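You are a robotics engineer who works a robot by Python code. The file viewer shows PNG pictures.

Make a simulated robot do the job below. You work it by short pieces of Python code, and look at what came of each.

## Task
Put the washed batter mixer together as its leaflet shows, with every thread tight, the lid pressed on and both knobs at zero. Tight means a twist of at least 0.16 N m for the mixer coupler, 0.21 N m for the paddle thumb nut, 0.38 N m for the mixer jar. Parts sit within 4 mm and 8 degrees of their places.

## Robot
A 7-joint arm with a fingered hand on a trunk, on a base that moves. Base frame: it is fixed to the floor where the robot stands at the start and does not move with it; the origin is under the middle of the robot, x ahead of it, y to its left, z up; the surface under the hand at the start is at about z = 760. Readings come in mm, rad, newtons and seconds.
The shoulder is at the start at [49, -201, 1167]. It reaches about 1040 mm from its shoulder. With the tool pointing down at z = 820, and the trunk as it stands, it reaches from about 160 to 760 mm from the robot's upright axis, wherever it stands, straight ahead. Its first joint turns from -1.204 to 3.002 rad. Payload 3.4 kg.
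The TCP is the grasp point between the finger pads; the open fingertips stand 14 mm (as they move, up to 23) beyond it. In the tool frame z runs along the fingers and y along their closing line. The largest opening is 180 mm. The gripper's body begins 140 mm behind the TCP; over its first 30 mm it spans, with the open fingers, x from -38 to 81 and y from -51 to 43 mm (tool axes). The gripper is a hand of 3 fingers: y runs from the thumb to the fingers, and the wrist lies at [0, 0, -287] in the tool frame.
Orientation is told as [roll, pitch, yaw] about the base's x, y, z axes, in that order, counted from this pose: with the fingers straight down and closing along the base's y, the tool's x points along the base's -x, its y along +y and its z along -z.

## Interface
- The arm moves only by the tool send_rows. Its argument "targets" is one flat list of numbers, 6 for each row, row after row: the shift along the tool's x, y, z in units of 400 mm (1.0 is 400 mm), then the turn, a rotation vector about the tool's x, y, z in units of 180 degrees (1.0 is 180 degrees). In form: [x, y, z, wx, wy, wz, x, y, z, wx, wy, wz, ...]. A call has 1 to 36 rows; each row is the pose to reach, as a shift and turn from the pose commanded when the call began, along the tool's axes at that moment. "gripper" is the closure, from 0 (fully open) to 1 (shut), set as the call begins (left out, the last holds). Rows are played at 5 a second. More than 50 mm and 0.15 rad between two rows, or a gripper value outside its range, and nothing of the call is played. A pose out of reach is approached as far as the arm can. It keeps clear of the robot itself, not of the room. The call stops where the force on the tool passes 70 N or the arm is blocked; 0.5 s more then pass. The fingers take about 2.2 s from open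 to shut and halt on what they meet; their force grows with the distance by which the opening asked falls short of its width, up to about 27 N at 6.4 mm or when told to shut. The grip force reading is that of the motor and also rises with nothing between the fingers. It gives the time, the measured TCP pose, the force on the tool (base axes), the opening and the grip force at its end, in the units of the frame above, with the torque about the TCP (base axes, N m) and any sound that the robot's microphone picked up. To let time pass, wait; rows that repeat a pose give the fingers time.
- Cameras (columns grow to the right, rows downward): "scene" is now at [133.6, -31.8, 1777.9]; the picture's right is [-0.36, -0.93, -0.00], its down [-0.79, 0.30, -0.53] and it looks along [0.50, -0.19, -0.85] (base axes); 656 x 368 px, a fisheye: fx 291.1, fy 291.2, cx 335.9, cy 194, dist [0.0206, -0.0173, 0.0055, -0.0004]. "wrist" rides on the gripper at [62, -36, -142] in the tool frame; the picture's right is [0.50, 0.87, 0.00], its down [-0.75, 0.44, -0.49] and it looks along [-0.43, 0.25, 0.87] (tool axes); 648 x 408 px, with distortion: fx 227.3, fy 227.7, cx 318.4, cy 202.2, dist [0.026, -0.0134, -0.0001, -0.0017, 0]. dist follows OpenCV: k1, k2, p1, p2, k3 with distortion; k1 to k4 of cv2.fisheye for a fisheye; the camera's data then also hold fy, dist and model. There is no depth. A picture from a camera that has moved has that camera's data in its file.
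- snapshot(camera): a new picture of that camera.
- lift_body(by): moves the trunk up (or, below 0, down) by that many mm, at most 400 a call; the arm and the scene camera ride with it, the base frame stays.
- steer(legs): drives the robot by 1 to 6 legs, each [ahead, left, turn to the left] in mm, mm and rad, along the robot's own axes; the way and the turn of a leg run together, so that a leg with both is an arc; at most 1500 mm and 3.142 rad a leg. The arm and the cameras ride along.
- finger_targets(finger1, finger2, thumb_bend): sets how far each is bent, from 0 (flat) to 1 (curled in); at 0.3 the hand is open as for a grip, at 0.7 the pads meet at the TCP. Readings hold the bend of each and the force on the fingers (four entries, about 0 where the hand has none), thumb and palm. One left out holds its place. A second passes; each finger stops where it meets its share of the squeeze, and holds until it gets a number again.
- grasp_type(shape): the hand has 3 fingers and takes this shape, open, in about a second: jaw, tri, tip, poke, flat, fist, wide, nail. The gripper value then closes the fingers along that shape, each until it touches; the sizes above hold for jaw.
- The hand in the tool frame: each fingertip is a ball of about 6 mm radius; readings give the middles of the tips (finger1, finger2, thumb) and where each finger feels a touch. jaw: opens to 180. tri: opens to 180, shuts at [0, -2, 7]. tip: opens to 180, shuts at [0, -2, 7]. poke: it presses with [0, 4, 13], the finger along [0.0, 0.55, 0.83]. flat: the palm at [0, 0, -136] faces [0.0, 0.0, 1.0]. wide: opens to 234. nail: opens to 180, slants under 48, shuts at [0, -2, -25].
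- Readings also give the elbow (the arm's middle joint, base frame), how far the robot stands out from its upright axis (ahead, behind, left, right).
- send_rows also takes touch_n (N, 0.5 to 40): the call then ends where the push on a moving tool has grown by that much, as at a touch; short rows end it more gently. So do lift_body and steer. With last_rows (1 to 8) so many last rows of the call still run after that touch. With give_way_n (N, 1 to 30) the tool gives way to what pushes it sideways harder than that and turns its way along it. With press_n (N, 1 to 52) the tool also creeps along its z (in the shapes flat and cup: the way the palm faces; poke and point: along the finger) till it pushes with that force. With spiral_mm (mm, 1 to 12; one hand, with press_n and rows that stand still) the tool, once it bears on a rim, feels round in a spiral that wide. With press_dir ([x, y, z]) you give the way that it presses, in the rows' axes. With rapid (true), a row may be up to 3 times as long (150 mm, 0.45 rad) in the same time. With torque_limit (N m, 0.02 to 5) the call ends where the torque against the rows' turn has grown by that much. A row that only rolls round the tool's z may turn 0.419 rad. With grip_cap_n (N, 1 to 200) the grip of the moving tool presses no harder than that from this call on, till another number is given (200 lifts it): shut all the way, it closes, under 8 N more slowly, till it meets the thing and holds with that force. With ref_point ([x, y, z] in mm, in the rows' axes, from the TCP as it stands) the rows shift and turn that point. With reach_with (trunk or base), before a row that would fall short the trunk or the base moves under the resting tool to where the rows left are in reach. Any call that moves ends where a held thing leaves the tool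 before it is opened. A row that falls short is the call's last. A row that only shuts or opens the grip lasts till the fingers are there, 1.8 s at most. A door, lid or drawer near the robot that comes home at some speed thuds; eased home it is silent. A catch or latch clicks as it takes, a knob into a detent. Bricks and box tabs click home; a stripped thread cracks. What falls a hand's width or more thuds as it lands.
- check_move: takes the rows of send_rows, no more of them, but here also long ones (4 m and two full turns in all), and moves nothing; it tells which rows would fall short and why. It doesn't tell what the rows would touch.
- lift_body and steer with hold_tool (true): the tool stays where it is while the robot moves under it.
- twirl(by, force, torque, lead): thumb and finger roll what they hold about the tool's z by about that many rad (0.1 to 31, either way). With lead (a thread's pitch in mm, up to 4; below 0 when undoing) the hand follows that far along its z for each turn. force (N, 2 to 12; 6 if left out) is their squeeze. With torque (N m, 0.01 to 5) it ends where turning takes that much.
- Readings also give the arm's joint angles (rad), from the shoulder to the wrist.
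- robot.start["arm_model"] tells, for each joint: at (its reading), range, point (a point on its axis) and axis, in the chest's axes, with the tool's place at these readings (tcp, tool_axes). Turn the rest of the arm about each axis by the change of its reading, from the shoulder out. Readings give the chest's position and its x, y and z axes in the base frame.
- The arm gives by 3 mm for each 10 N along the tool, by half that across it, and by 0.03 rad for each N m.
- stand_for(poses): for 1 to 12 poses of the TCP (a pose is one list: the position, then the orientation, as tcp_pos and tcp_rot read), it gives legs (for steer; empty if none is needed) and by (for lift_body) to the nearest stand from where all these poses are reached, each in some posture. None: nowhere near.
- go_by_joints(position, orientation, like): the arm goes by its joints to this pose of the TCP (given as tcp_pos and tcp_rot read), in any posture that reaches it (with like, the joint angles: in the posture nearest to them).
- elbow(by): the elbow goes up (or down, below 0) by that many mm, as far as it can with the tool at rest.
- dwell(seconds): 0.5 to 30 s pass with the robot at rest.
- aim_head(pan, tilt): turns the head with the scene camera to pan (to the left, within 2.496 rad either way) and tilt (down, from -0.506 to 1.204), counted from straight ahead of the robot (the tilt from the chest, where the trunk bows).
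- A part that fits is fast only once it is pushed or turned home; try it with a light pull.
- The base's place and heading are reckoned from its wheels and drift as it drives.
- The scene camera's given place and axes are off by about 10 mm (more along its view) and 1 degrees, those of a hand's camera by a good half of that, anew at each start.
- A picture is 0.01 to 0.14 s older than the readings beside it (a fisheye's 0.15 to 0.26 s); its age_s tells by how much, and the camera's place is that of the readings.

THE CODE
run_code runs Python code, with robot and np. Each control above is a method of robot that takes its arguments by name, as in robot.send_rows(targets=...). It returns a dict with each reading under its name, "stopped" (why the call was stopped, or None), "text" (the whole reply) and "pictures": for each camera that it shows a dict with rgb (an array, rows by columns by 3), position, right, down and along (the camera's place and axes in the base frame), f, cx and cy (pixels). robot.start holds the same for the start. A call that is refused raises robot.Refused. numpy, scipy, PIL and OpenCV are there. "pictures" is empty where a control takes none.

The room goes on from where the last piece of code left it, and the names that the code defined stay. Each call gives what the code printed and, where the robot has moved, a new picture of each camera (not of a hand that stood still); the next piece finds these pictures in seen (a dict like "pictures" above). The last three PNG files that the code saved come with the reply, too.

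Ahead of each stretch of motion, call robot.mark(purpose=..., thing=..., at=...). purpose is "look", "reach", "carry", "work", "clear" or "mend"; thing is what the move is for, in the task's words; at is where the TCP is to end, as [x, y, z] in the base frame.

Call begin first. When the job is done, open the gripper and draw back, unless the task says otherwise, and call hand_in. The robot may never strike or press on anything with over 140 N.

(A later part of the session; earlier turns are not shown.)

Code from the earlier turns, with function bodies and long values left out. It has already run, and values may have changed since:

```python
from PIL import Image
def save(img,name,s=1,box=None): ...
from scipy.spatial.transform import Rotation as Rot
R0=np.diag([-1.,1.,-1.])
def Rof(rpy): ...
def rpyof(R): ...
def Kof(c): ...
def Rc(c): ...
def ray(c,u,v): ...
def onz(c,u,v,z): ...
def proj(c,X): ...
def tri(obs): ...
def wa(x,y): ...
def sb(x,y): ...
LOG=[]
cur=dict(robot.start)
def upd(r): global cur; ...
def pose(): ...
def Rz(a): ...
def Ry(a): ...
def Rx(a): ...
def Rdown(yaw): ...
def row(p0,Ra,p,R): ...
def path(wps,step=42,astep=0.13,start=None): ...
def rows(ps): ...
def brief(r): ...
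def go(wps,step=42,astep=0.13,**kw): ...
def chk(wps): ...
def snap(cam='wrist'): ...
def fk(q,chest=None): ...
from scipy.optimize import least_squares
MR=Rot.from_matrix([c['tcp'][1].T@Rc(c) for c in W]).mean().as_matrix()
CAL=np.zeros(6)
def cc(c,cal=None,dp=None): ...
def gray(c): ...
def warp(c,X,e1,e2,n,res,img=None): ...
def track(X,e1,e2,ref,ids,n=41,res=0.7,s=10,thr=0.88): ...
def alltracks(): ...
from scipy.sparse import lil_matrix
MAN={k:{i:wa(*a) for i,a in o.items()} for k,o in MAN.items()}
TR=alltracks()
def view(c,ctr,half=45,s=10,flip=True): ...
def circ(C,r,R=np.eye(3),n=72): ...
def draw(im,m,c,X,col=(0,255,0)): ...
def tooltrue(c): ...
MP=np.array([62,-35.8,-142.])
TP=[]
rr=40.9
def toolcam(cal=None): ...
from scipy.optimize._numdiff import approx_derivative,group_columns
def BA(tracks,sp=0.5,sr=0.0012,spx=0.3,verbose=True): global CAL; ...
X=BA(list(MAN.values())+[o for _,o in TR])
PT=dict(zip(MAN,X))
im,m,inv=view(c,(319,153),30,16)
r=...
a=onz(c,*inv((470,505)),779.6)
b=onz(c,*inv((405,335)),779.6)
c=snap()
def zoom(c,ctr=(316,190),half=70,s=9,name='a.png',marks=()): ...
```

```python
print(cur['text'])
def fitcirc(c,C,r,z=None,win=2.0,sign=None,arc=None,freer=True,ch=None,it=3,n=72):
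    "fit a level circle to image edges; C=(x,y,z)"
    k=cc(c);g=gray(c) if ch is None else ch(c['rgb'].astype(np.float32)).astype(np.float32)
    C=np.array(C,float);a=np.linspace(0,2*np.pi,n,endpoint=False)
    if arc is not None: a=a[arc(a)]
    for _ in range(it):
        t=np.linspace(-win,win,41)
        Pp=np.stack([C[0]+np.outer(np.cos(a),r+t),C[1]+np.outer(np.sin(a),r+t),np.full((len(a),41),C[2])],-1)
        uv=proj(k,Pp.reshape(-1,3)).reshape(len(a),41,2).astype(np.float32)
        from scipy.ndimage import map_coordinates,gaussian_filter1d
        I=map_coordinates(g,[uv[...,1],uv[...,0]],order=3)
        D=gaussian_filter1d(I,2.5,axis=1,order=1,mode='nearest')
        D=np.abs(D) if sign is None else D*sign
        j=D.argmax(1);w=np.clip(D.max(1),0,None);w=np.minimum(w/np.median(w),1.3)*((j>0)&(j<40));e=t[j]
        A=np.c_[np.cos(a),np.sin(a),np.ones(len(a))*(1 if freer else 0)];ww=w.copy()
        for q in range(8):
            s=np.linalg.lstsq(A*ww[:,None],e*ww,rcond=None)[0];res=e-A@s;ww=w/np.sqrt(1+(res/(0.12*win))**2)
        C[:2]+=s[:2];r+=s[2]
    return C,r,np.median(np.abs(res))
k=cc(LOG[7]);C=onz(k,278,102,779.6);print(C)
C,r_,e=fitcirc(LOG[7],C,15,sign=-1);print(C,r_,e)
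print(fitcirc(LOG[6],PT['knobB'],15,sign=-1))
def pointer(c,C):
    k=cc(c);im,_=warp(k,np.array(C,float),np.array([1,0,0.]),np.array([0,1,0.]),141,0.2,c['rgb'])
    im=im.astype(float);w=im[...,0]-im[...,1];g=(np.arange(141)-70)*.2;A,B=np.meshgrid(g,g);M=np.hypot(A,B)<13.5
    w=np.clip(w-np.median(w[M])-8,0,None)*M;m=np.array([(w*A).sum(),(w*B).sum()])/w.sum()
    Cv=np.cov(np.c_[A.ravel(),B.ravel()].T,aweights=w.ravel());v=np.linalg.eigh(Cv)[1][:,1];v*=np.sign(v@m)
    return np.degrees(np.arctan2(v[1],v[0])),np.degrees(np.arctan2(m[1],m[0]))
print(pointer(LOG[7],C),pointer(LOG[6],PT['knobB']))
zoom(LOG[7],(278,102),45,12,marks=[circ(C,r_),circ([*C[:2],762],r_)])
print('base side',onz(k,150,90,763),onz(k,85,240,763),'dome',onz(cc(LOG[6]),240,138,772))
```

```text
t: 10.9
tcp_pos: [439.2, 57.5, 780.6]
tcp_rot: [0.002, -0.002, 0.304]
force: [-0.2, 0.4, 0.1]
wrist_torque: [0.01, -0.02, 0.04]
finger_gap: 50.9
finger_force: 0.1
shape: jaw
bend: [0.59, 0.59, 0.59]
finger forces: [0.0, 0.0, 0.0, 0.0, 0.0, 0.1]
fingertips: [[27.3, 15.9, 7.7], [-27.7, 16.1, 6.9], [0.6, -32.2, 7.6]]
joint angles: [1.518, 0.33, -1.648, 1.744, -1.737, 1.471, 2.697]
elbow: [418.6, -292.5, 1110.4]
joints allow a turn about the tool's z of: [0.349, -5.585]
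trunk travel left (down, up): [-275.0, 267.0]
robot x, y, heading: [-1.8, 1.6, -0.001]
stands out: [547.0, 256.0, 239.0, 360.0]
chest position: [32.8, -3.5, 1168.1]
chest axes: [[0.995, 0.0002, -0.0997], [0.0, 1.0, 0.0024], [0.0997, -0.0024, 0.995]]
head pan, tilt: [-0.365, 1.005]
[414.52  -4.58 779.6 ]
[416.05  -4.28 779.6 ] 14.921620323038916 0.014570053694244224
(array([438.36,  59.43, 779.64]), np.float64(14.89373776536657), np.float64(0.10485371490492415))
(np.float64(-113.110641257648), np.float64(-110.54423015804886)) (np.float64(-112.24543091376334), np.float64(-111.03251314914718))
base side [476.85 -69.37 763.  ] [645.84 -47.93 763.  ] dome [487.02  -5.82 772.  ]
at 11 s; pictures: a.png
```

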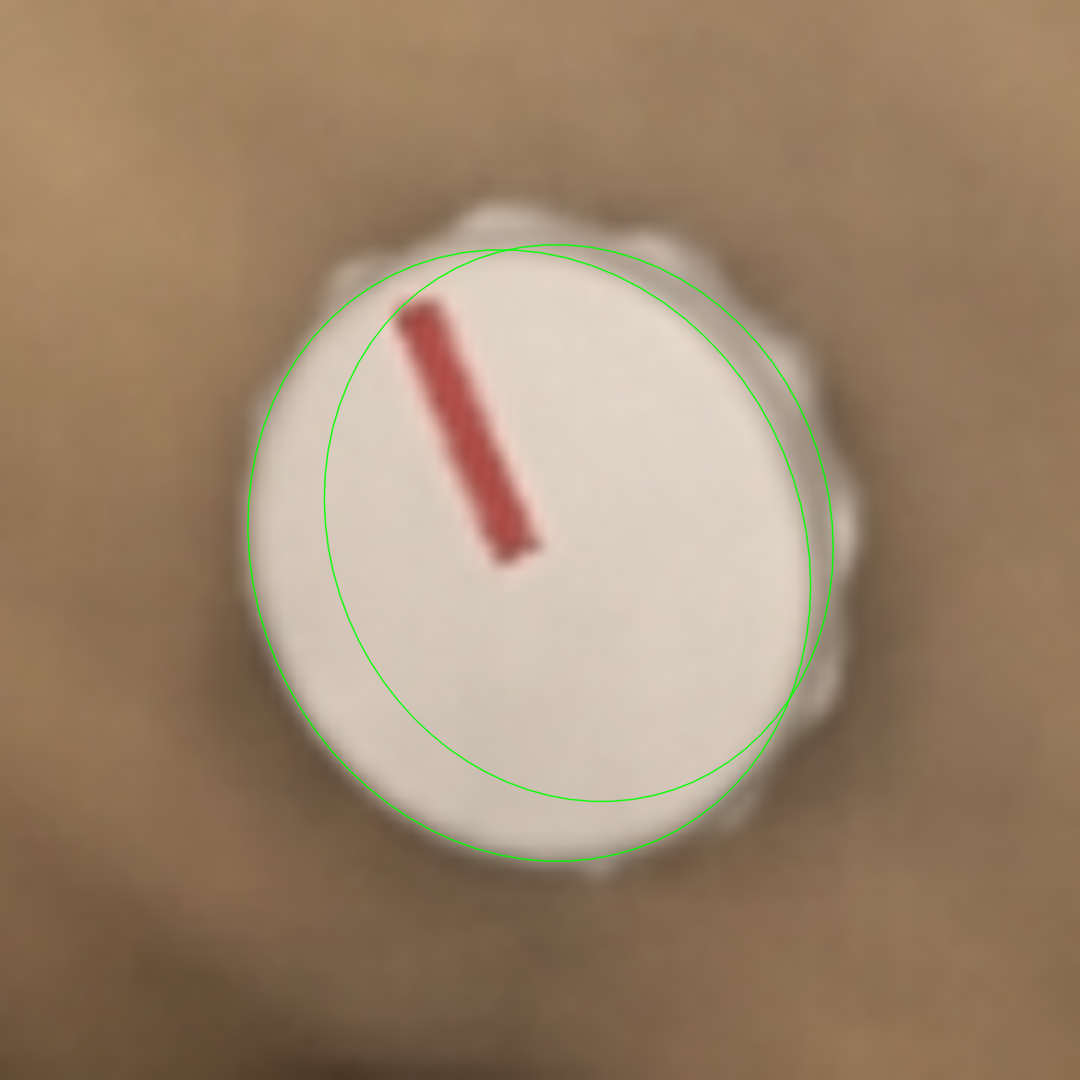

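```python
tc=toolcam()
def onplane(c,u,v,n,d):
    r=ray(c,u,v);o=np.array(c['position']);n=np.array(n,float);return o+r*(d-o@n)/(r@n)
for nm,uvs in {'open180':[(139,180),(176,138)],'69':[(158,182),(243,171)],'51':[(172,184),(254,174)]}.items():
    print(nm,[onplane(tc,*uv,[1,0,0],w) for uv,w in zip(uvs,(11,8))])
print('root',onplane(tc,160,385,[1,0,0],12))
k=cc(LOG[5])
for nm,a in {'NL':(700,852),'left1':(800,727),'left2':(960,580),'FL':(1035,536),'far1':(1120,590),'far2':(1260,684),'FR':(1312,745),'right1':(1250,868),'right2':(1090,1095),'NR':(990,1185),'near1':(900,1108),'near2':(745,925)}.items(): print(nm,onz(k,*wa(*a),886))
top,_=warp(k,np.array([560,-140,886.]),np.array([0,-1,0.]),np.array([-1,0,0.]),1000,0.3,LOG[5]['rgb']);Image.fromarray(top).save('a.png')
```

```text
open180 [array([ 11.  , -73.55, -86.03]), array([  8.  , -84.97, -40.43])]
69 [array([ 11.  , -69.24, -82.88]), array([  8.  , -49.37, -40.25])]
51 [array([ 11.  , -65.63, -80.65]), array([  8.  , -43.66, -37.55])]
root [  12.    -36.49 -137.81]
NL [453.16 -74.63 886.  ]
left1 [511.76 -56.3  886.  ]
left2 [613.03 -43.15 886.  ]
FL [659.   -47.53 886.  ]
far1 [668.74 -98.16 886.  ]
far2 [ 680.81 -173.5   886.  ]
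FR [ 675.01 -205.77  886.  ]
right1 [ 615.   -220.46  886.  ]
right2 [ 515.33 -231.53  886.  ]
NR [ 473.91 -227.4   886.  ]
near1 [ 463.92 -192.43  886.  ]
near2 [ 453.09 -109.35  886.  ]
at 11 s; pictures: a.png
```

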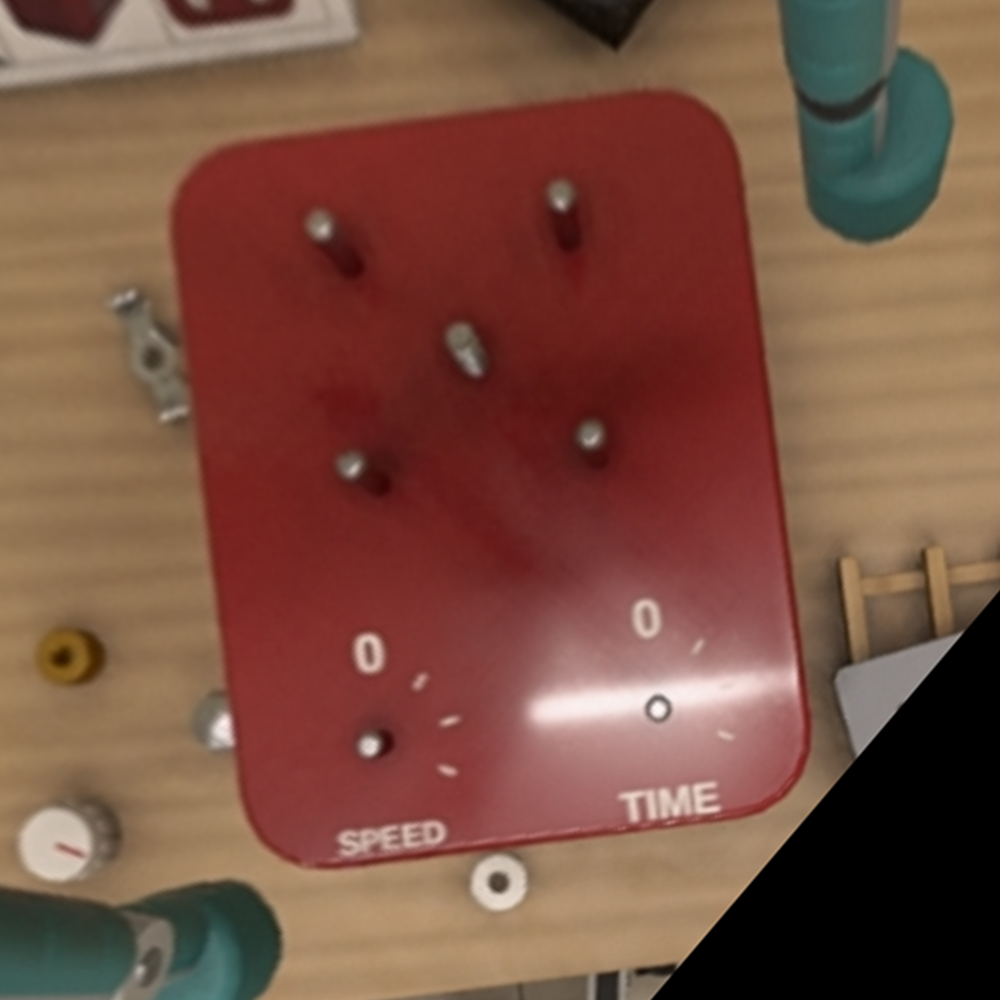

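```python
KB=C.copy()
robot.mark(purpose='mend',thing='knob',at=[416,-4.3,779])
R=Rdown(0.03)
go([([436,50,806],Rdown(0.25)),([416,-4.3,806],R,30),([416,-4.3,779.5],R,14)])
c=snap();zoom(c)
C,r_,e=fitcirc(c,KB,15,sign=-1,win=3);print(C,r_,e)
```

```text
stopped: None | t=12.3 tcp_pos=[414.0, -5.1, 777.9] tcp_rot=[-0.006, 0.002, 0.026] force=[0.3, -0.5, -1.4] wrist_torque=[-0.03, -0.01, 0.01] finger_gap=51.1 finger_force=0.1 finger forces=[0.0, 0.0, 0.1, 0.1, 0.1, 0.0] joint angles=[1.517, 0.49, -1.656, 1.915, -1.754, 1.478, 2.985]
   > joints allow a turn about the tool's z of: [0.0, -5.934]
pic 8 wrist
[415.39  -3.07 779.6 ] 15.099631874319453 0.14318469666614764
at 12 s; pictures: scene, wrist, a.png
```

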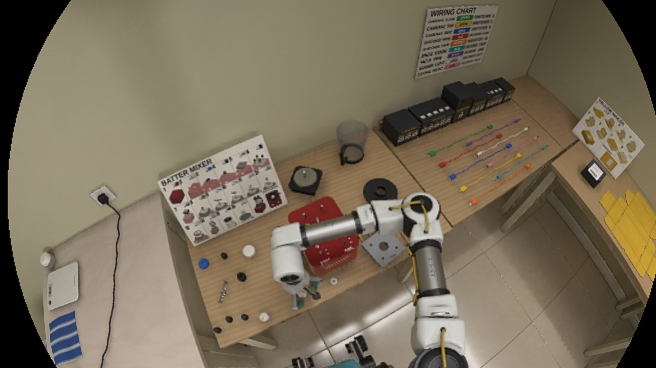

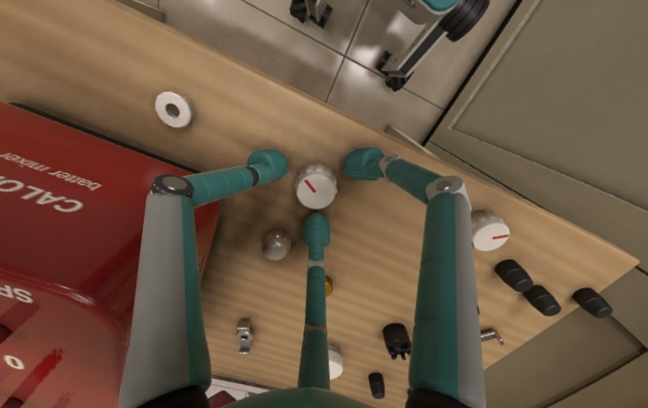

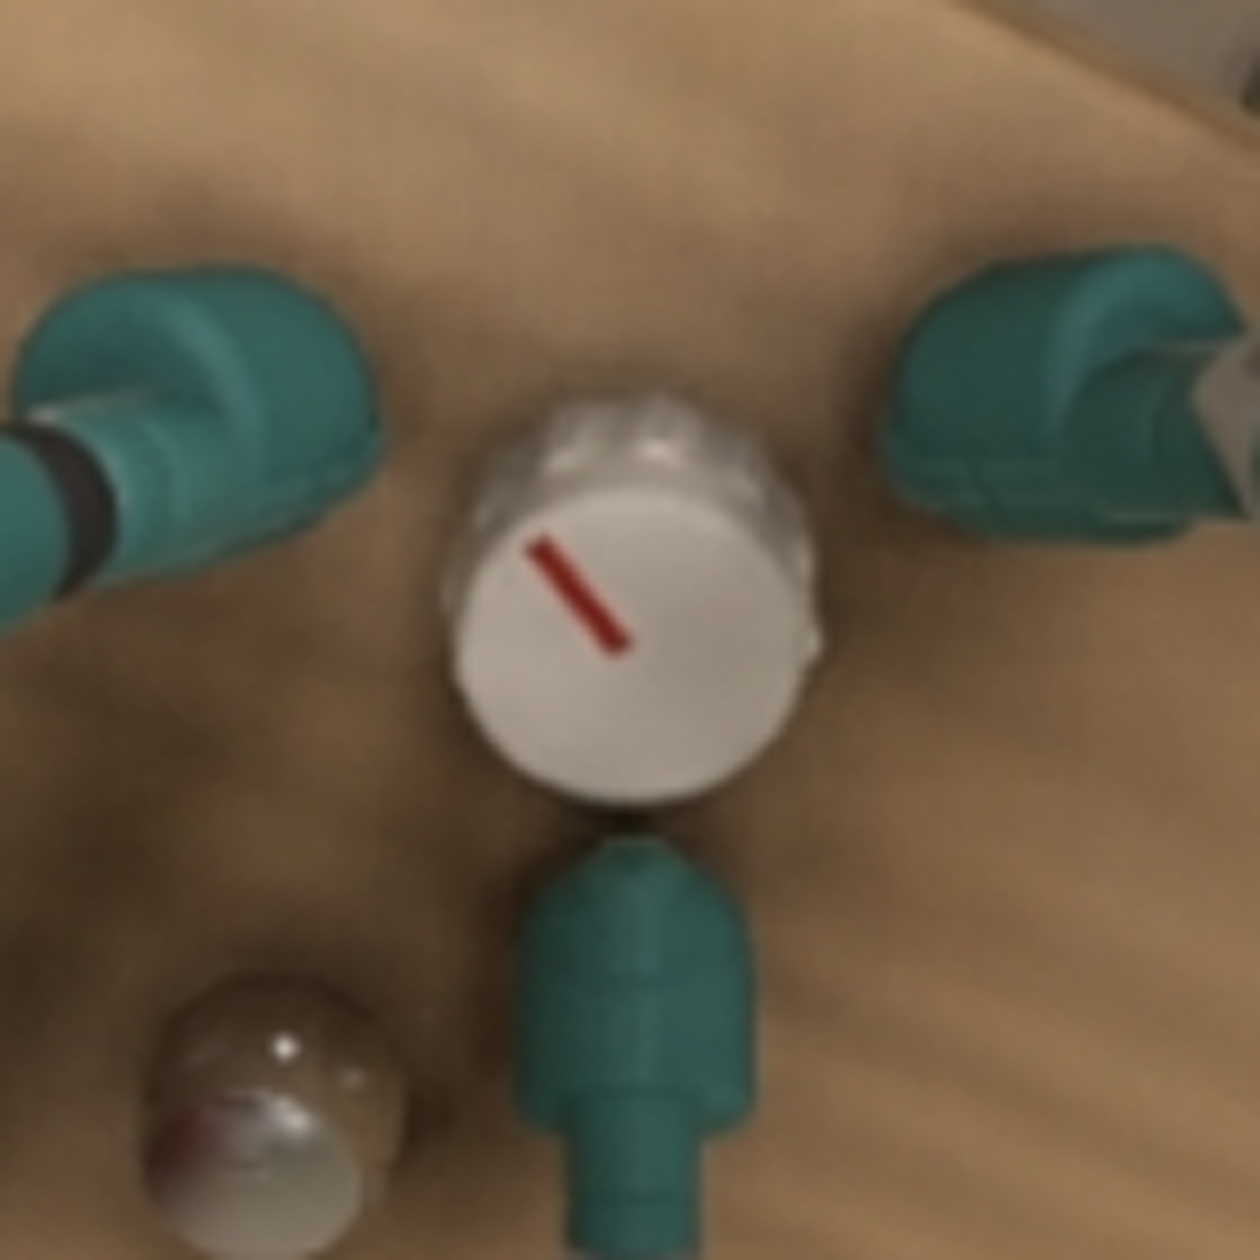

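```python
def hold(n=1,**kw):
    r=upd(robot.send_rows(targets=[0.]*6*n,**kw));brief(r);return r
def tipcirc():
    T=np.array(cur['fingertips']);A=np.c_[2*T[:,:2],np.ones(3)];s=np.linalg.solve(A,(T[:,:2]**2).sum(1));print('tips',T.tolist(),'centre',s[:2],'r',np.sqrt(s[2]+s[:2]@s[:2]))
def intool(c):
    "the picture as a camera in a level frame fixed to the tool: origin TCP, x=-tool x, y=tool y, z up"
    t=toolcam();d=dict(t);d.update(rgb=c['rgb'],cam='tool',position=R0@t['position'],right=R0@t['right'],down=R0@t['down'],along=R0@t['along']);return d
print(fitcirc(intool(LOG[8]),[1,2,1.7],15,sign=-1,win=3))
robot.mark(purpose='reach',thing='knob',at=[415.5,-3.7,778.5])
go([([415.3,-3.9,778.4],pose()[1])],gripper=1.0)
tipcirc()
c=snap();t=intool(c);C,r_,e=fitcirc(t,[0,0,1.2],15,sign=-1,win=2.5);print(C,r_,e,pointer(t,C));zoom(t,marks=[circ(C,r_)])
```

```text
(array([0.4 , 0.62, 1.7 ]), np.float64(14.899143129315531), np.float64(0.12416068095723243))
stopped: None | t=13.0 tcp_pos=[416.3, -3.7, 781.1] tcp_rot=[-0.006, 0.002, 0.026] force=[0.2, -0.1, 0.7] wrist_torque=[0.0, 0.06, 0.01] finger_gap=35.5 finger_force=0.1 finger forces=[0.0, 0.0, 0.0, 0.0, 0.1, 0.1] joint angles=[1.517, 0.489, -1.655, 1.909, -1.751, 1.48, 2.981]
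   > joints allow a turn about the tool's z of: [0.0, -5.934]
tips [[21.0, 13.1, 6.7], [-20.9, 11.8, 7.4], [-0.4, -22.8, 6.8]] centre [0.4  1.05] r 23.862711360443427
pic 9 wrist
[-0.88  1.18  1.2 ] 14.774734295666669 0.11029293907437977 (np.float64(-114.6116812671144), np.float64(-111.62225568732244))
at 13 s; pictures: scene, wrist, a.png
```

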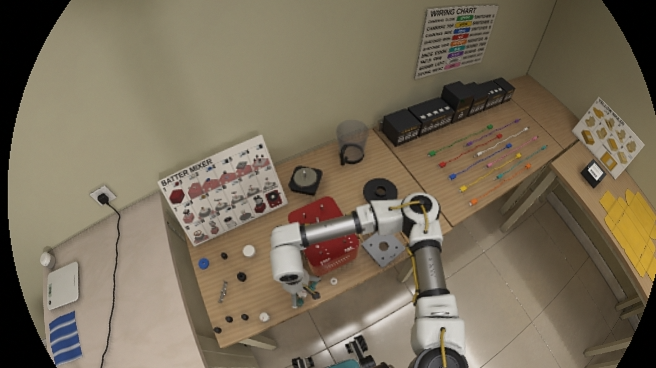

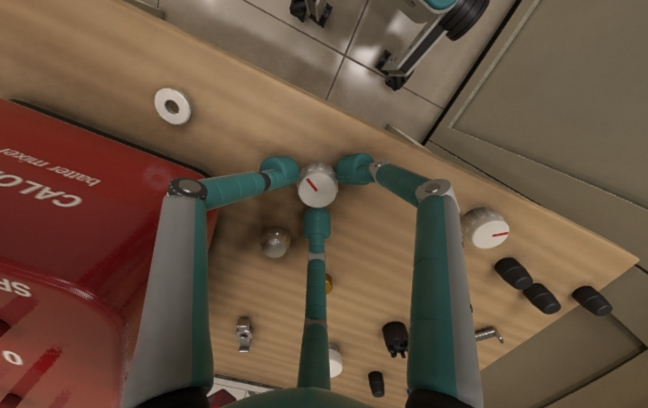

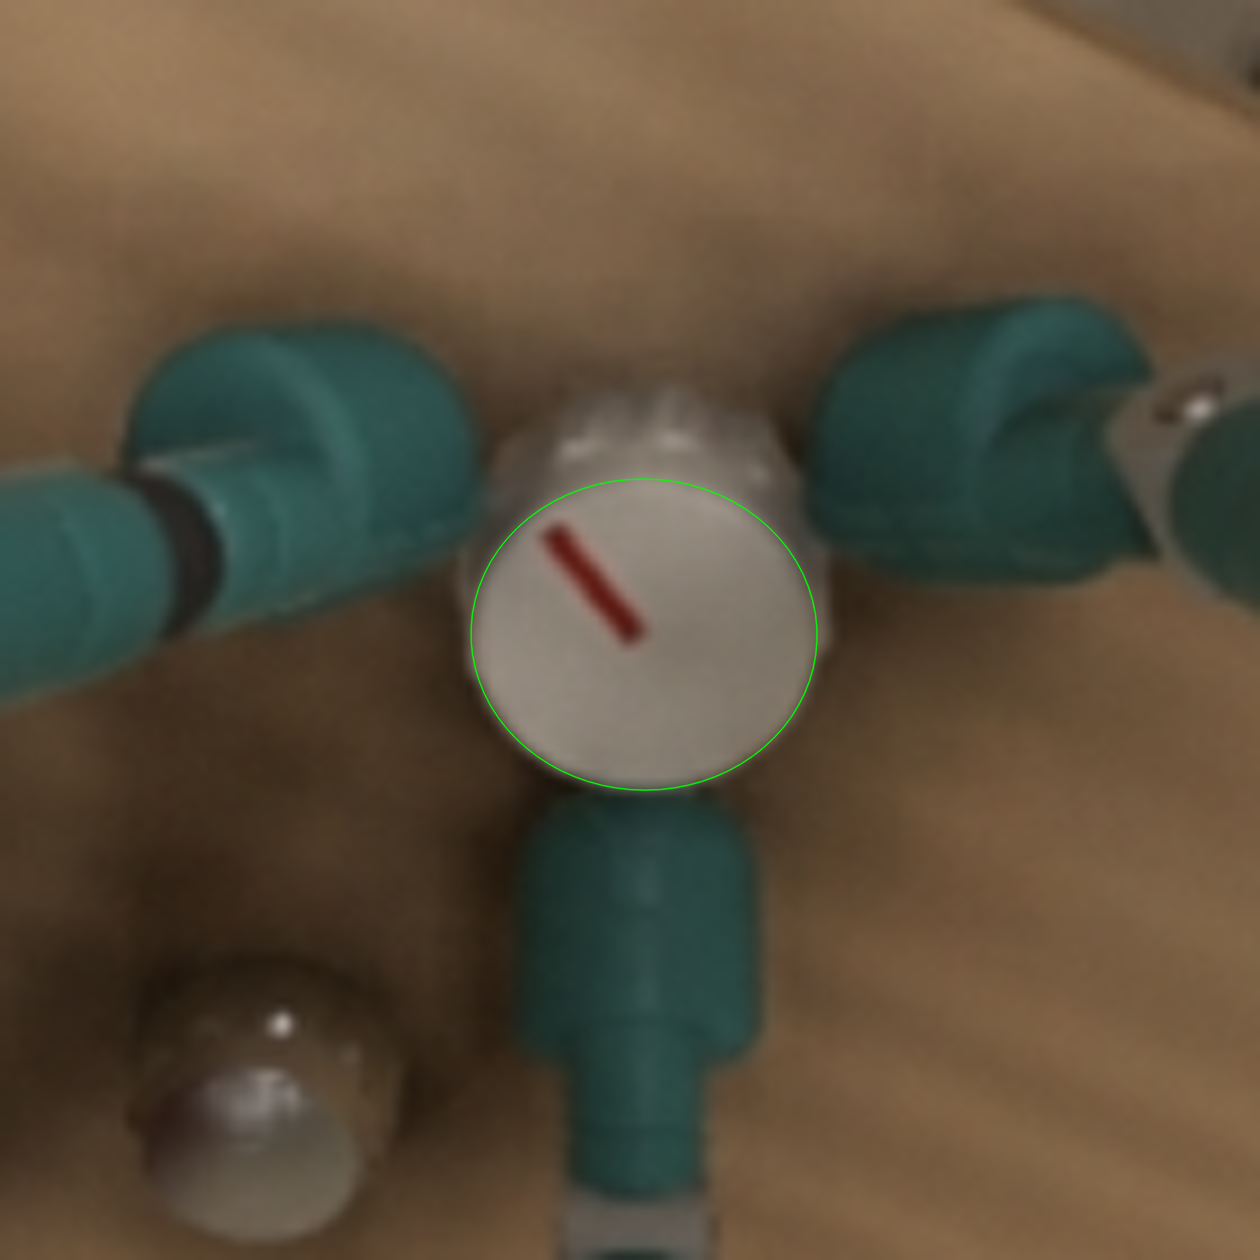

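```python
for i in (6,7,8,9):
    p,R=tooltrue(LOG[i]);print(i,p,np.round(rpyof(R),4).tolist(),'reading',LOG[i]['tcp'][0])
hold(1,gripper=1.0);tipcirc()
c=snap();p,R=tooltrue(c);print(p,np.round(rpyof(R),4).tolist(),fk(cur['joint angles'])[0])
t=intool(c);C,r_,e=fitcirc(t,[0,0,1.2],15,sign=-1,win=2.5);print(C,r_,e,pointer(t,C));zoom(t,marks=[circ(C,r_)])
```

```text
6 [444.15  62.23 848.06] [-0.0006, -0.0037, 0.3039] reading [443.8  63.2 848.3]
7 [439.76  56.99 780.03] [-0.0007, -0.0025, 0.303] reading [439.2  57.5 780.6]
8 [413.93  -4.26 780.33] [-0.0075, 0.0017, 0.0261] reading [414.   -5.1 777.9]
9 [416.81  -3.73 780.61] [-0.0084, -0.0, 0.0254] reading [416.3  -3.7 781.1]
stopped: None | t=13.8 tcp_pos=[416.4, -3.6, 780.9] tcp_rot=[-0.006, 0.002, 0.026] force=[1.2, -0.7, -0.9] wrist_torque=[0.01, -0.01, 0.04] finger_gap=30.4 finger_force=18.8 finger forces=[17.7, 17.1, 0.0, 0.0, 18.6, 0.0] joint angles=[1.517, 0.489, -1.655, 1.908, -1.751, 1.48, 2.981]
   > mean force: [0.32, 0.06, 0.15]
   > touch: [[15.6, 9.9, 7.8], [-14.3, 8.6, 7.0], [0.7, -15.3, 5.5]]
   > joints allow a turn about the tool's z of: [0.0, -5.934]
tips [[18.3, 11.9, 7.3], [-17.4, 11.1, 6.4], [0.4, -18.3, 6.2]] centre [0.66 1.95] r 20.25002011484924
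pic 10 wrist
[416.82  -3.71 780.42] [-0.0082, -0.0001, 0.0252] [414.33  -2.02 782.51]
[-1.28  2.5   1.2 ] 14.827373968478033 0.13441349621453572 (np.float64(-114.80928505399531), np.float64(-112.55972531168977))
at 14 s; pictures: scene, wrist, a.png
```

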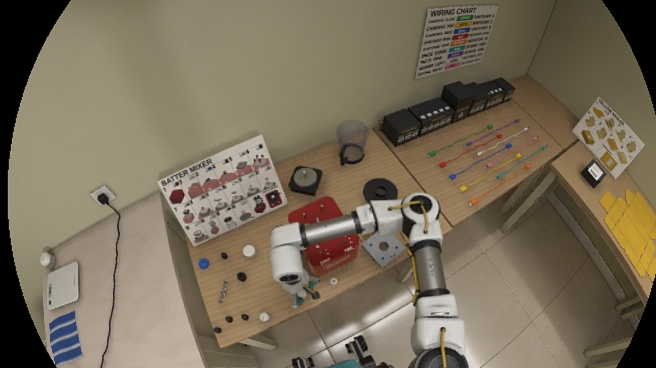

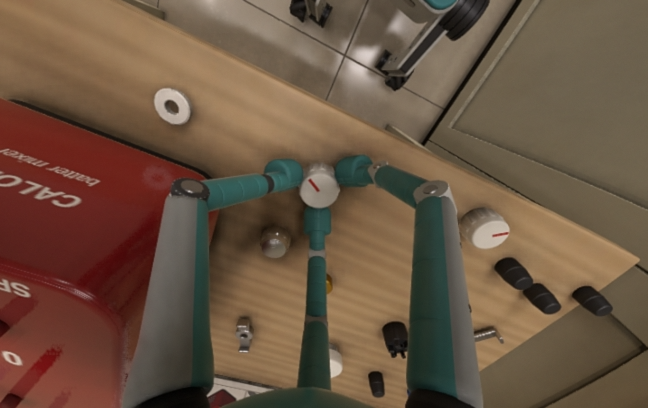

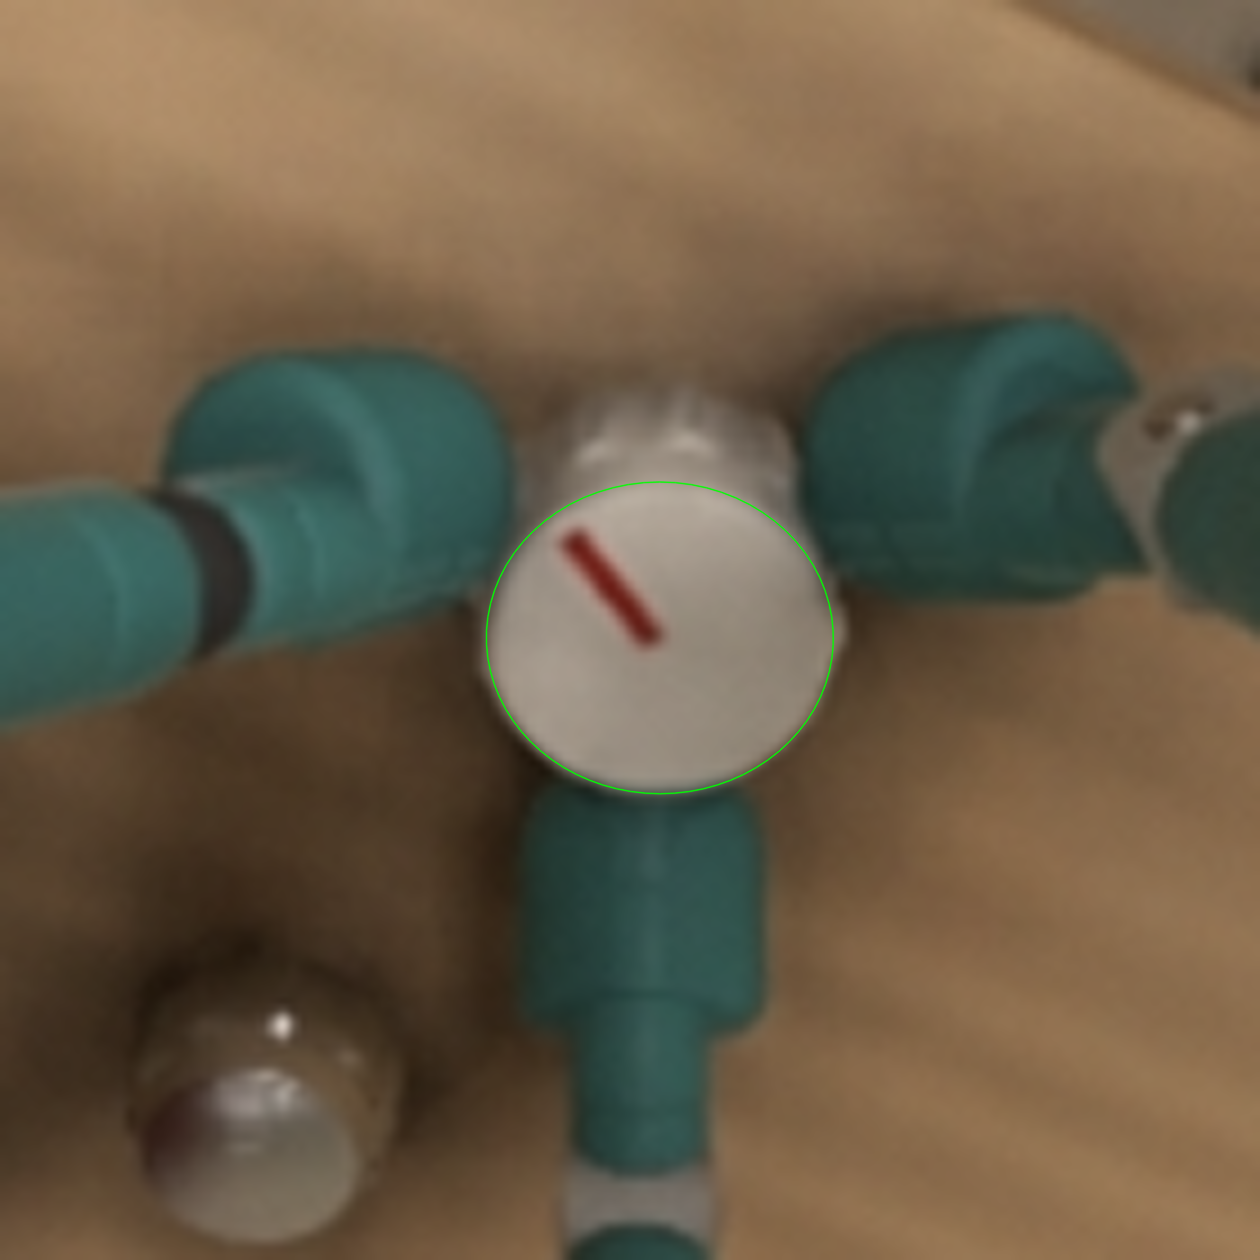

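```python
EST=None
def refresh(keep=False):
    global EST
    r=robot.snapshot(camera='wrist');c=dict(r['pictures']['wrist']);c['cam']='wrist';c['tips']=cur['fingertips'];c['tcp']=(np.array(cur['tcp_pos'],float),Rof(cur['tcp_rot']));c['q']=cur['joint angles']
    EST=tooltrue(c);LOG.append(c);print('pic',len(LOG)-1,'tool',EST[0],np.round(rpyof(EST[1]),4).tolist());return c
def pose(): return EST[0].copy(),EST[1].copy()
def go(wps,step=44,astep=0.135,**kw):
    ps=path(wps,step,astep)
    assert len(ps)<=36,len(ps)
    r=upd(robot.send_rows(targets=rows(ps),**kw)); brief(r); c=refresh(); print('   err',EST[0]-ps[-1][0]); return c
def hold(n=1,**kw):
    r=upd(robot.send_rows(targets=[0.]*6*n,**kw));brief(r);return refresh()
EST=tooltrue(LOG[10])
OFF=np.array([-0.6,2.5,0]);yaw=np.radians(121.6)
tg=np.array([497.7,-187.6,962])-Rz(yaw)@OFF
robot.mark(purpose='carry',thing='knob',at=[tg[0],tg[1],905])
c=go([([416,-4,850],Rdown(0.1)),([430,-40,950],Rdown(0.7)),(tg,Rdown(yaw))])
save(c['rgb'],'a.png',3)
```

```text
stopped: None | t=18.1 tcp_pos=[499.4, -187.0, 960.1] tcp_rot=[-0.002, 0.0, 2.124] force=[-0.5, -0.2, 1.2] wrist_torque=[-0.01, -0.02, -0.04] finger_gap=30.9 finger_force=27.5 finger forces=[26.6, 24.0, 0.0, 0.0, 27.1, 0.1] joint angles=[1.689, 0.895, -1.398, 1.815, -1.513, 1.756, 0.374]
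   > touch: [[16.1, 10.2, 7.4], [-13.8, 9.4, 6.1], [-0.4, -15.6, 5.6]]
   > joints allow a turn about the tool's z of: [2.618, -3.316]
pic 11 tool [ 498.92 -186.3   960.39] [-0.0007, -0.0002, 2.1242]
   err [-0.59 -0.52 -1.61]
at 18 s; pictures: scene, wrist, a.png
```

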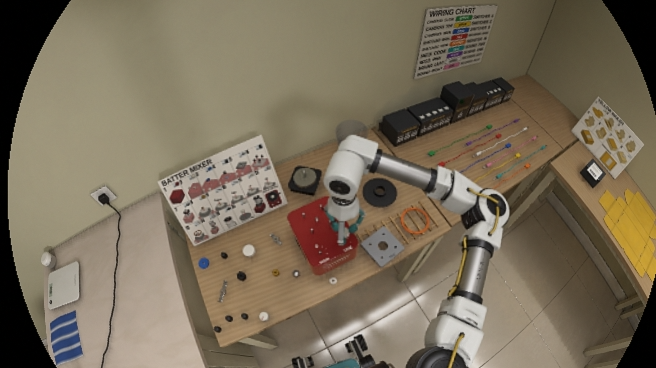

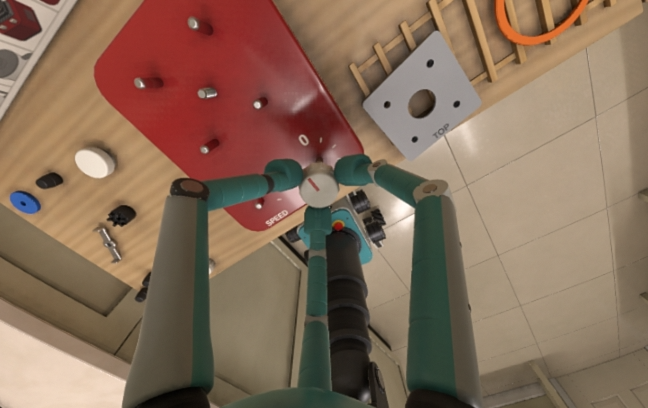

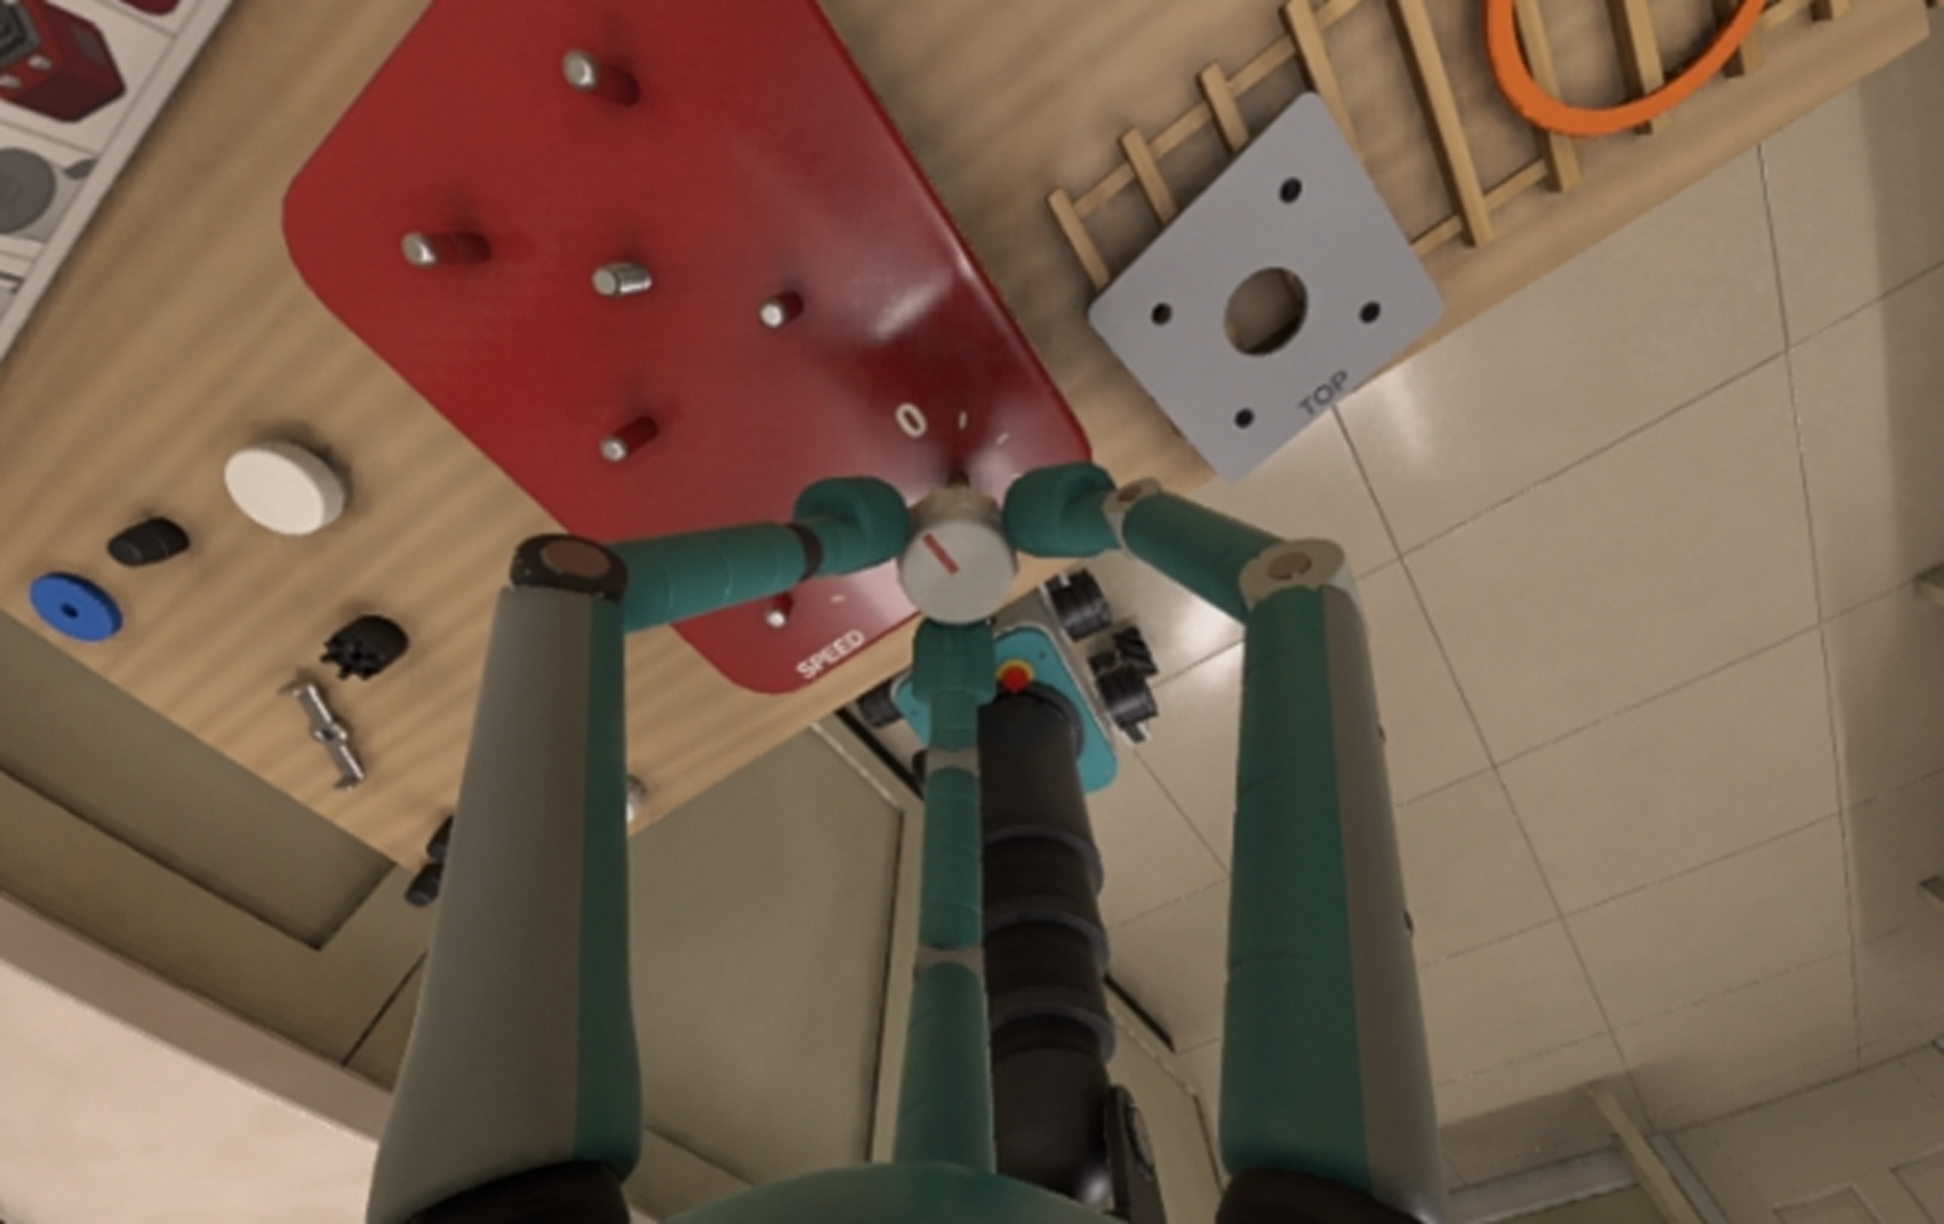

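```python
def w3(x,y): return np.array([(x+.5)/3-.5,(y+.5)/3-.5])
def addp(i,d,f=w3):
    for k,a in d.items(): MAN.setdefault(k,{})[i]=np.array(f(*a))
addp(11,{'studFL':(416,249),'studFR':(579,69),'studNL':(613,449),'studNR':(772,314),'motor':(607,281),'shaftS':(776,618),'zeroT':(910,420),'blue':(68,610),'cap':(279,491),
 'h1':(1291,189),'h2':(1370,313),'h3':(1244,417),'h4':(1161,314),'tickT1':(963,419),'tickT2':(1002,439)})
def m8(x,y): return np.array([647-(230+(x+.5)/8-.5),407-(180+(y+.5)/8-.5)])
addp(5,{'studFL':(997,173),'studFR':(1337,427),'studNL':(723,451),'studNR':(1068,752),'motor':(1027,450),'shaftS':(313,823),'shaftT':(739,1281),'zeroS':(464,700),'zeroT':(873,1110),'tickT1':(902,1253),'washer':(212,1259)},m8)
addp(0,{'h4':(1544,1061),'h1':(1663,1091),'h3':(1563,1198)},wa)
MAN['knobB']={i:v for i,v in MAN['knobB'].items() if i<=6}
def solve(verbose=True,**kw):
    global PT
    names=[k for k in MAN if len(MAN[k])>=2]
    X=BA([MAN[k] for k in names]+[o for _,o in TR],verbose=verbose,**kw);PT.update(dict(zip(names,X)))
    for k in names:
        e={i:np.round(proj(cc(LOG[i]),PT[k])[0]-uv,1).tolist() for i,uv in MAN[k].items()}
        if verbose: print(k,PT[k],e)
solve()
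```

```text
CAL deg [ 0.3  -0.17 -0.03] mm [  2.93   2.2  -18.04] sd [0.07 0.07 0.07] [0.32 0.57 0.69] median px 0.04567975781154133 tips [ 0.21  0.08 -0.61  0.23  0.2  -0.24  0.96 -0.37]
0 73 [-0.05  0.05  0.06] [-0.14  0.02  0.26]
2 53 [-0.04  0.04 -0.05] [-0.33 -0.2  -0.52]
4 58 [ 0.03 -0.01  0.03] [ 0.02 -0.52  0.69]
5 61 [ 0.05 -0.05 -0.11] [ 0.93  0.18 -0.04]
6 22 [ 0.03 -0.03  0.06] [-0.7   0.41 -0.03]
11 13 [-0.04 -0.01 -0.03] [ 0.21  0.12 -0.36]
BL [723.97 357.32 763.95] {0: [0.8, 0.7], 2: [-0.1, 0.1], 4: [0.0, -0.1], 5: [0.0, -0.4]}
BR [780.23 -59.85 764.98] {0: [0.1, -0.3], 2: [0.1, -0.4], 4: [0.0, 0.3], 5: [0.1, -0.3], 6: [-1.5, 0.1]}
TL [ 871.68  376.25 1024.68] {0: [0.4, 0.2], 2: [-0.2, -0.1], 4: [0.1, -0.1]}
TR [ 930.35  -40.05 1025.25] {2: [0.0, -0.0], 4: [-0.0, 0.0]}
studFL [629.86 -95.19 910.47] {0: [-0.0, 0.5], 5: [0.0, 0.0], 11: [0.1, 0.0]}
studNL [ 563.96 -103.88  910.77] {0: [-0.0, 0.2], 5: [0.1, -0.2], 11: [-0.0, -0.0]}
studNR [ 572.18 -169.79  911.81] {0: [0.0, 0.2], 5: [-0.0, -0.3], 11: [-0.1, 0.0]}
shaftS [ 486.06 -104.62  896.42] {0: [-0.0, -0.1], 5: [0.0, 0.1], 11: [-0.0, -0.0]}
shaftT [ 497.   -188.17  897.54] {0: [-0.0, -0.3], 5: [-0.0, 0.2]}
zeroS [ 513.07 -101.59  886.78] {0: [0.0, 0.0], 5: [0.0, -0.0]}
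zeroT [ 523.95 -184.68  886.74] {0: [0.1, 0.0], 5: [-0.1, 0.2], 11: [0.3, 0.1]}
washer [ 418.76 -120.04  767.62] {0: [-0.1, -0.5], 5: [-0.1, 0.3]}
brass [514.89  61.85 772.17] {0: [-0.2, -0.0], 5: [0.0, 0.2], 6: [0.1, -0.1]}
knobB [437.3   58.45 780.77] {0: [-0.2, 0.3], 5: [0.0, 0.1], 6: [0.1, -0.2]}
blue [640.17 327.   767.11] {0: [0.0, 0.2], 5: [0.3, 0.1], 6: [-0.0, 0.3], 11: [0.3, -0.3]}
cap [625.35 135.08 783.43] {0: [-0.3, 0.7], 5: [0.4, -0.5], 6: [0.0, -0.4], 11: [-0.5, 0.0]}
corner [315.71 327.56 761.06] {5: [0.1, 0.1], 6: [-0.0, -0.1]}
padL [505.69 271.34 766.76] {0: [-0.1, 0.1], 6: [0.1, -0.0]}
padS [641.87  26.26 768.32] {0: [-0.0, 0.1], 5: [0.0, -0.1]}
top [799.9   -9.85 813.71] {0: [-0.0, -0.1], 2: [0.1, -0.1], 4: [-0.2, 0.4], 5: [0.6, 0.5], 6: [0.0, -0.3]}
studFR [ 637.41 -161.59  912.67] {11: [0.1, 0.0], 5: [-0.0, 0.1]}
motor [ 600.76 -132.95  906.82] {11: [-0.1, -0.0], 5: [0.0, -0.2]}
h1 [ 511.92 -353.28  784.69] {11: [-0.1, -0.0], 0: [-0.1, -0.1]}
h3 [ 430.29 -308.81  785.93] {11: [0.0, 0.0], 0: [0.0, 0.0]}
h4 [ 492.7  -289.38  785.64] {11: [-0.1, -0.0], 0: [-0.1, -0.1]}
tickT1 [ 515.39 -200.12  884.03] {11: [0.0, 0.0], 5: [0.0, 0.0]}
at 18 s; pictures: none, as the robot has not moved
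```

```python
EX,EY=np.array([1.,0,0]),np.array([0,1.,0])
def localize(i,ref,names,n=31,res=0.35,s=12,thr=0.8,pts=None):
    c=LOG[i];c['dp']=np.zeros(6);obs=[]
    for k in names:
        X=PT[k] if isinstance(k,str) else np.array(k,float)
        o=track(X,EX,EY,ref,[i],n=n,res=res,s=s,thr=thr)
        if i in o: obs.append((k,X,o[i]))
    def f(dp):
        k=cc(c,None,dp);return np.r_[np.concatenate([(proj(k,X)[0]-uv)/0.25 for _,X,uv in obs]),dp[:3]/0.0012,dp[3:]/0.7]
    s_=least_squares(f,np.zeros(6),loss='soft_l1',x_scale=[.001]*3+[1]*3);c['dp']=s_.x
    print('localized on',[k if isinstance(k,str) else '*' for k,_,_ in obs],'dp',np.degrees(s_.x[:3]),s_.x[3:],'res',np.abs(s_.fun[:-6]).max()*.25)
    return tooltrue(c)
def held(off,c=None):
    p,R=tooltrue(c or LOG[-1]);return p+R@R0@np.array(off,float)
t=intool(LOG[11]);OFF,r_,e=fitcirc(t,[-0.6,2.5,0.3],15,win=2);print(OFF,r_,e,pointer(t,OFF));tipcirc()
EST=tooltrue(LOG[11])
shT=np.array([497.0,-188.0,897.3])
tg=np.r_[(shT-Rz(yaw)@OFF)[:2],919.5]
c=go([(tg,Rdown(yaw),21)])
EST=localize(12,11,['studFL','studNL','studNR','studFR','motor','zeroT','shaftS','tickT1'])
print('knob axis at shaft top',held([OFF[0],OFF[1],-18.5]),shT)
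```

```text
[-1.26  2.3   0.3 ] 14.879197418217299 0.28382368799918095 (np.float64(-113.9524773654295), np.float64(-113.05093865548479))
tips [[19.2, 11.3, 6.8], [-16.5, 10.7, 5.9], [0.4, -18.3, 6.2]] centre [1.51 1.77] r 20.098755350538685
stopped: None | t=18.9 tcp_pos=[499.3, -186.6, 920.3] tcp_rot=[-0.002, -0.005, 2.12] force=[0.7, -0.6, -0.5] wrist_torque=[-0.02, 0.0, -0.02] finger_gap=30.9 finger_force=26.7 finger forces=[26.5, 24.0, 0.0, 0.0, 27.1, 0.1] joint angles=[1.627, 0.908, -1.419, 1.834, -1.562, 1.695, 0.375]
   > touch: [[15.4, 10.4, 7.1], [-13.2, 10.0, 6.9], [-0.6, -14.3, 5.9]]
   > joints allow a turn about the tool's z of: [2.618, -3.316]
pic 12 tool [ 498.54 -186.43  921.64] [-0.0021, -0.0035, 2.1216]
   err [ 0.24 -0.71  2.14]
localized on ['studFL', 'studNL', 'studNR', 'motor', 'zeroT', 'shaftS'] dp [-0.02  0.03 -0.03] [-0.53  0.24 -1.05] res 0.19580212440864386
knob axis at shaft top [ 496.7  -188.4   902.09] [ 497.  -188.   897.3]
at 19 s; pictures: scene, wrist
```

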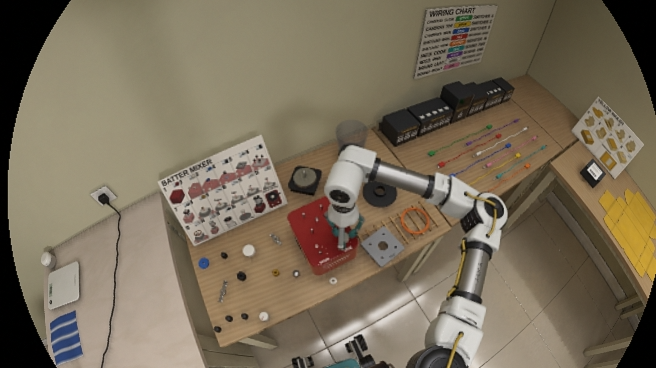

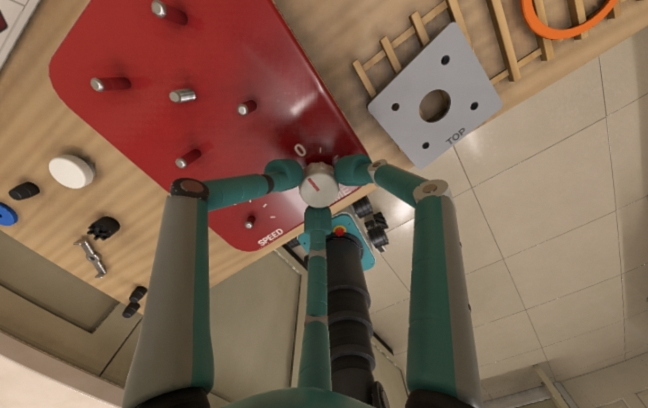

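```python
robot.mark(purpose='work',thing='knob',at=[498,-186,905])
p,R=pose()
c=go([(p+[0.3,0.4,-17],R,3)],touch_n=6)
EST=localize(len(LOG)-1,12,['studFL','studNL','studNR','studFR','motor','zeroT','shaftS'])
print('knob bottom',held([OFF[0],OFF[1],-18.5]))
t=intool(c);print(fitcirc(t,OFF,15,win=2));zoom(t)
```

```text
stopped: None | t=20.4 tcp_pos=[498.3, -186.6, 904.8] tcp_rot=[-0.002, -0.005, 2.12] force=[-0.7, -1.6, 4.5] wrist_torque=[-0.09, 0.01, 0.01] finger_gap=31.0 finger_force=26.9 finger forces=[27.9, 24.2, 0.1, 0.1, 26.8, 0.0] joint angles=[1.602, 0.908, -1.428, 1.836, -1.585, 1.67, 0.375]
   > touch: [[16.1, 10.0, 6.0], [-12.7, 8.9, 5.3], [-0.2, -15.3, 5.4]]
   > joints allow a turn about the tool's z of: [2.618, -3.316]
   > heard: snap
pic 13 tool [ 499.32 -186.6   905.14] [-0.0027, -0.0022, 2.121]
   err [ 1.02 -0.8   1.55]
localized on ['studFL', 'studNL', 'studNR', 'motor', 'zeroT', 'shaftS'] dp [-0.    0.02  0.01] [-1.23  1.11 -0.71] res 0.16643177697392275
knob bottom [ 496.81 -187.7   885.93]
(array([-1.06,  2.24,  0.3 ]), np.float64(14.913104921765695), np.float64(0.20500397351164784))
at 20 s; pictures: scene, wrist, a.png
```

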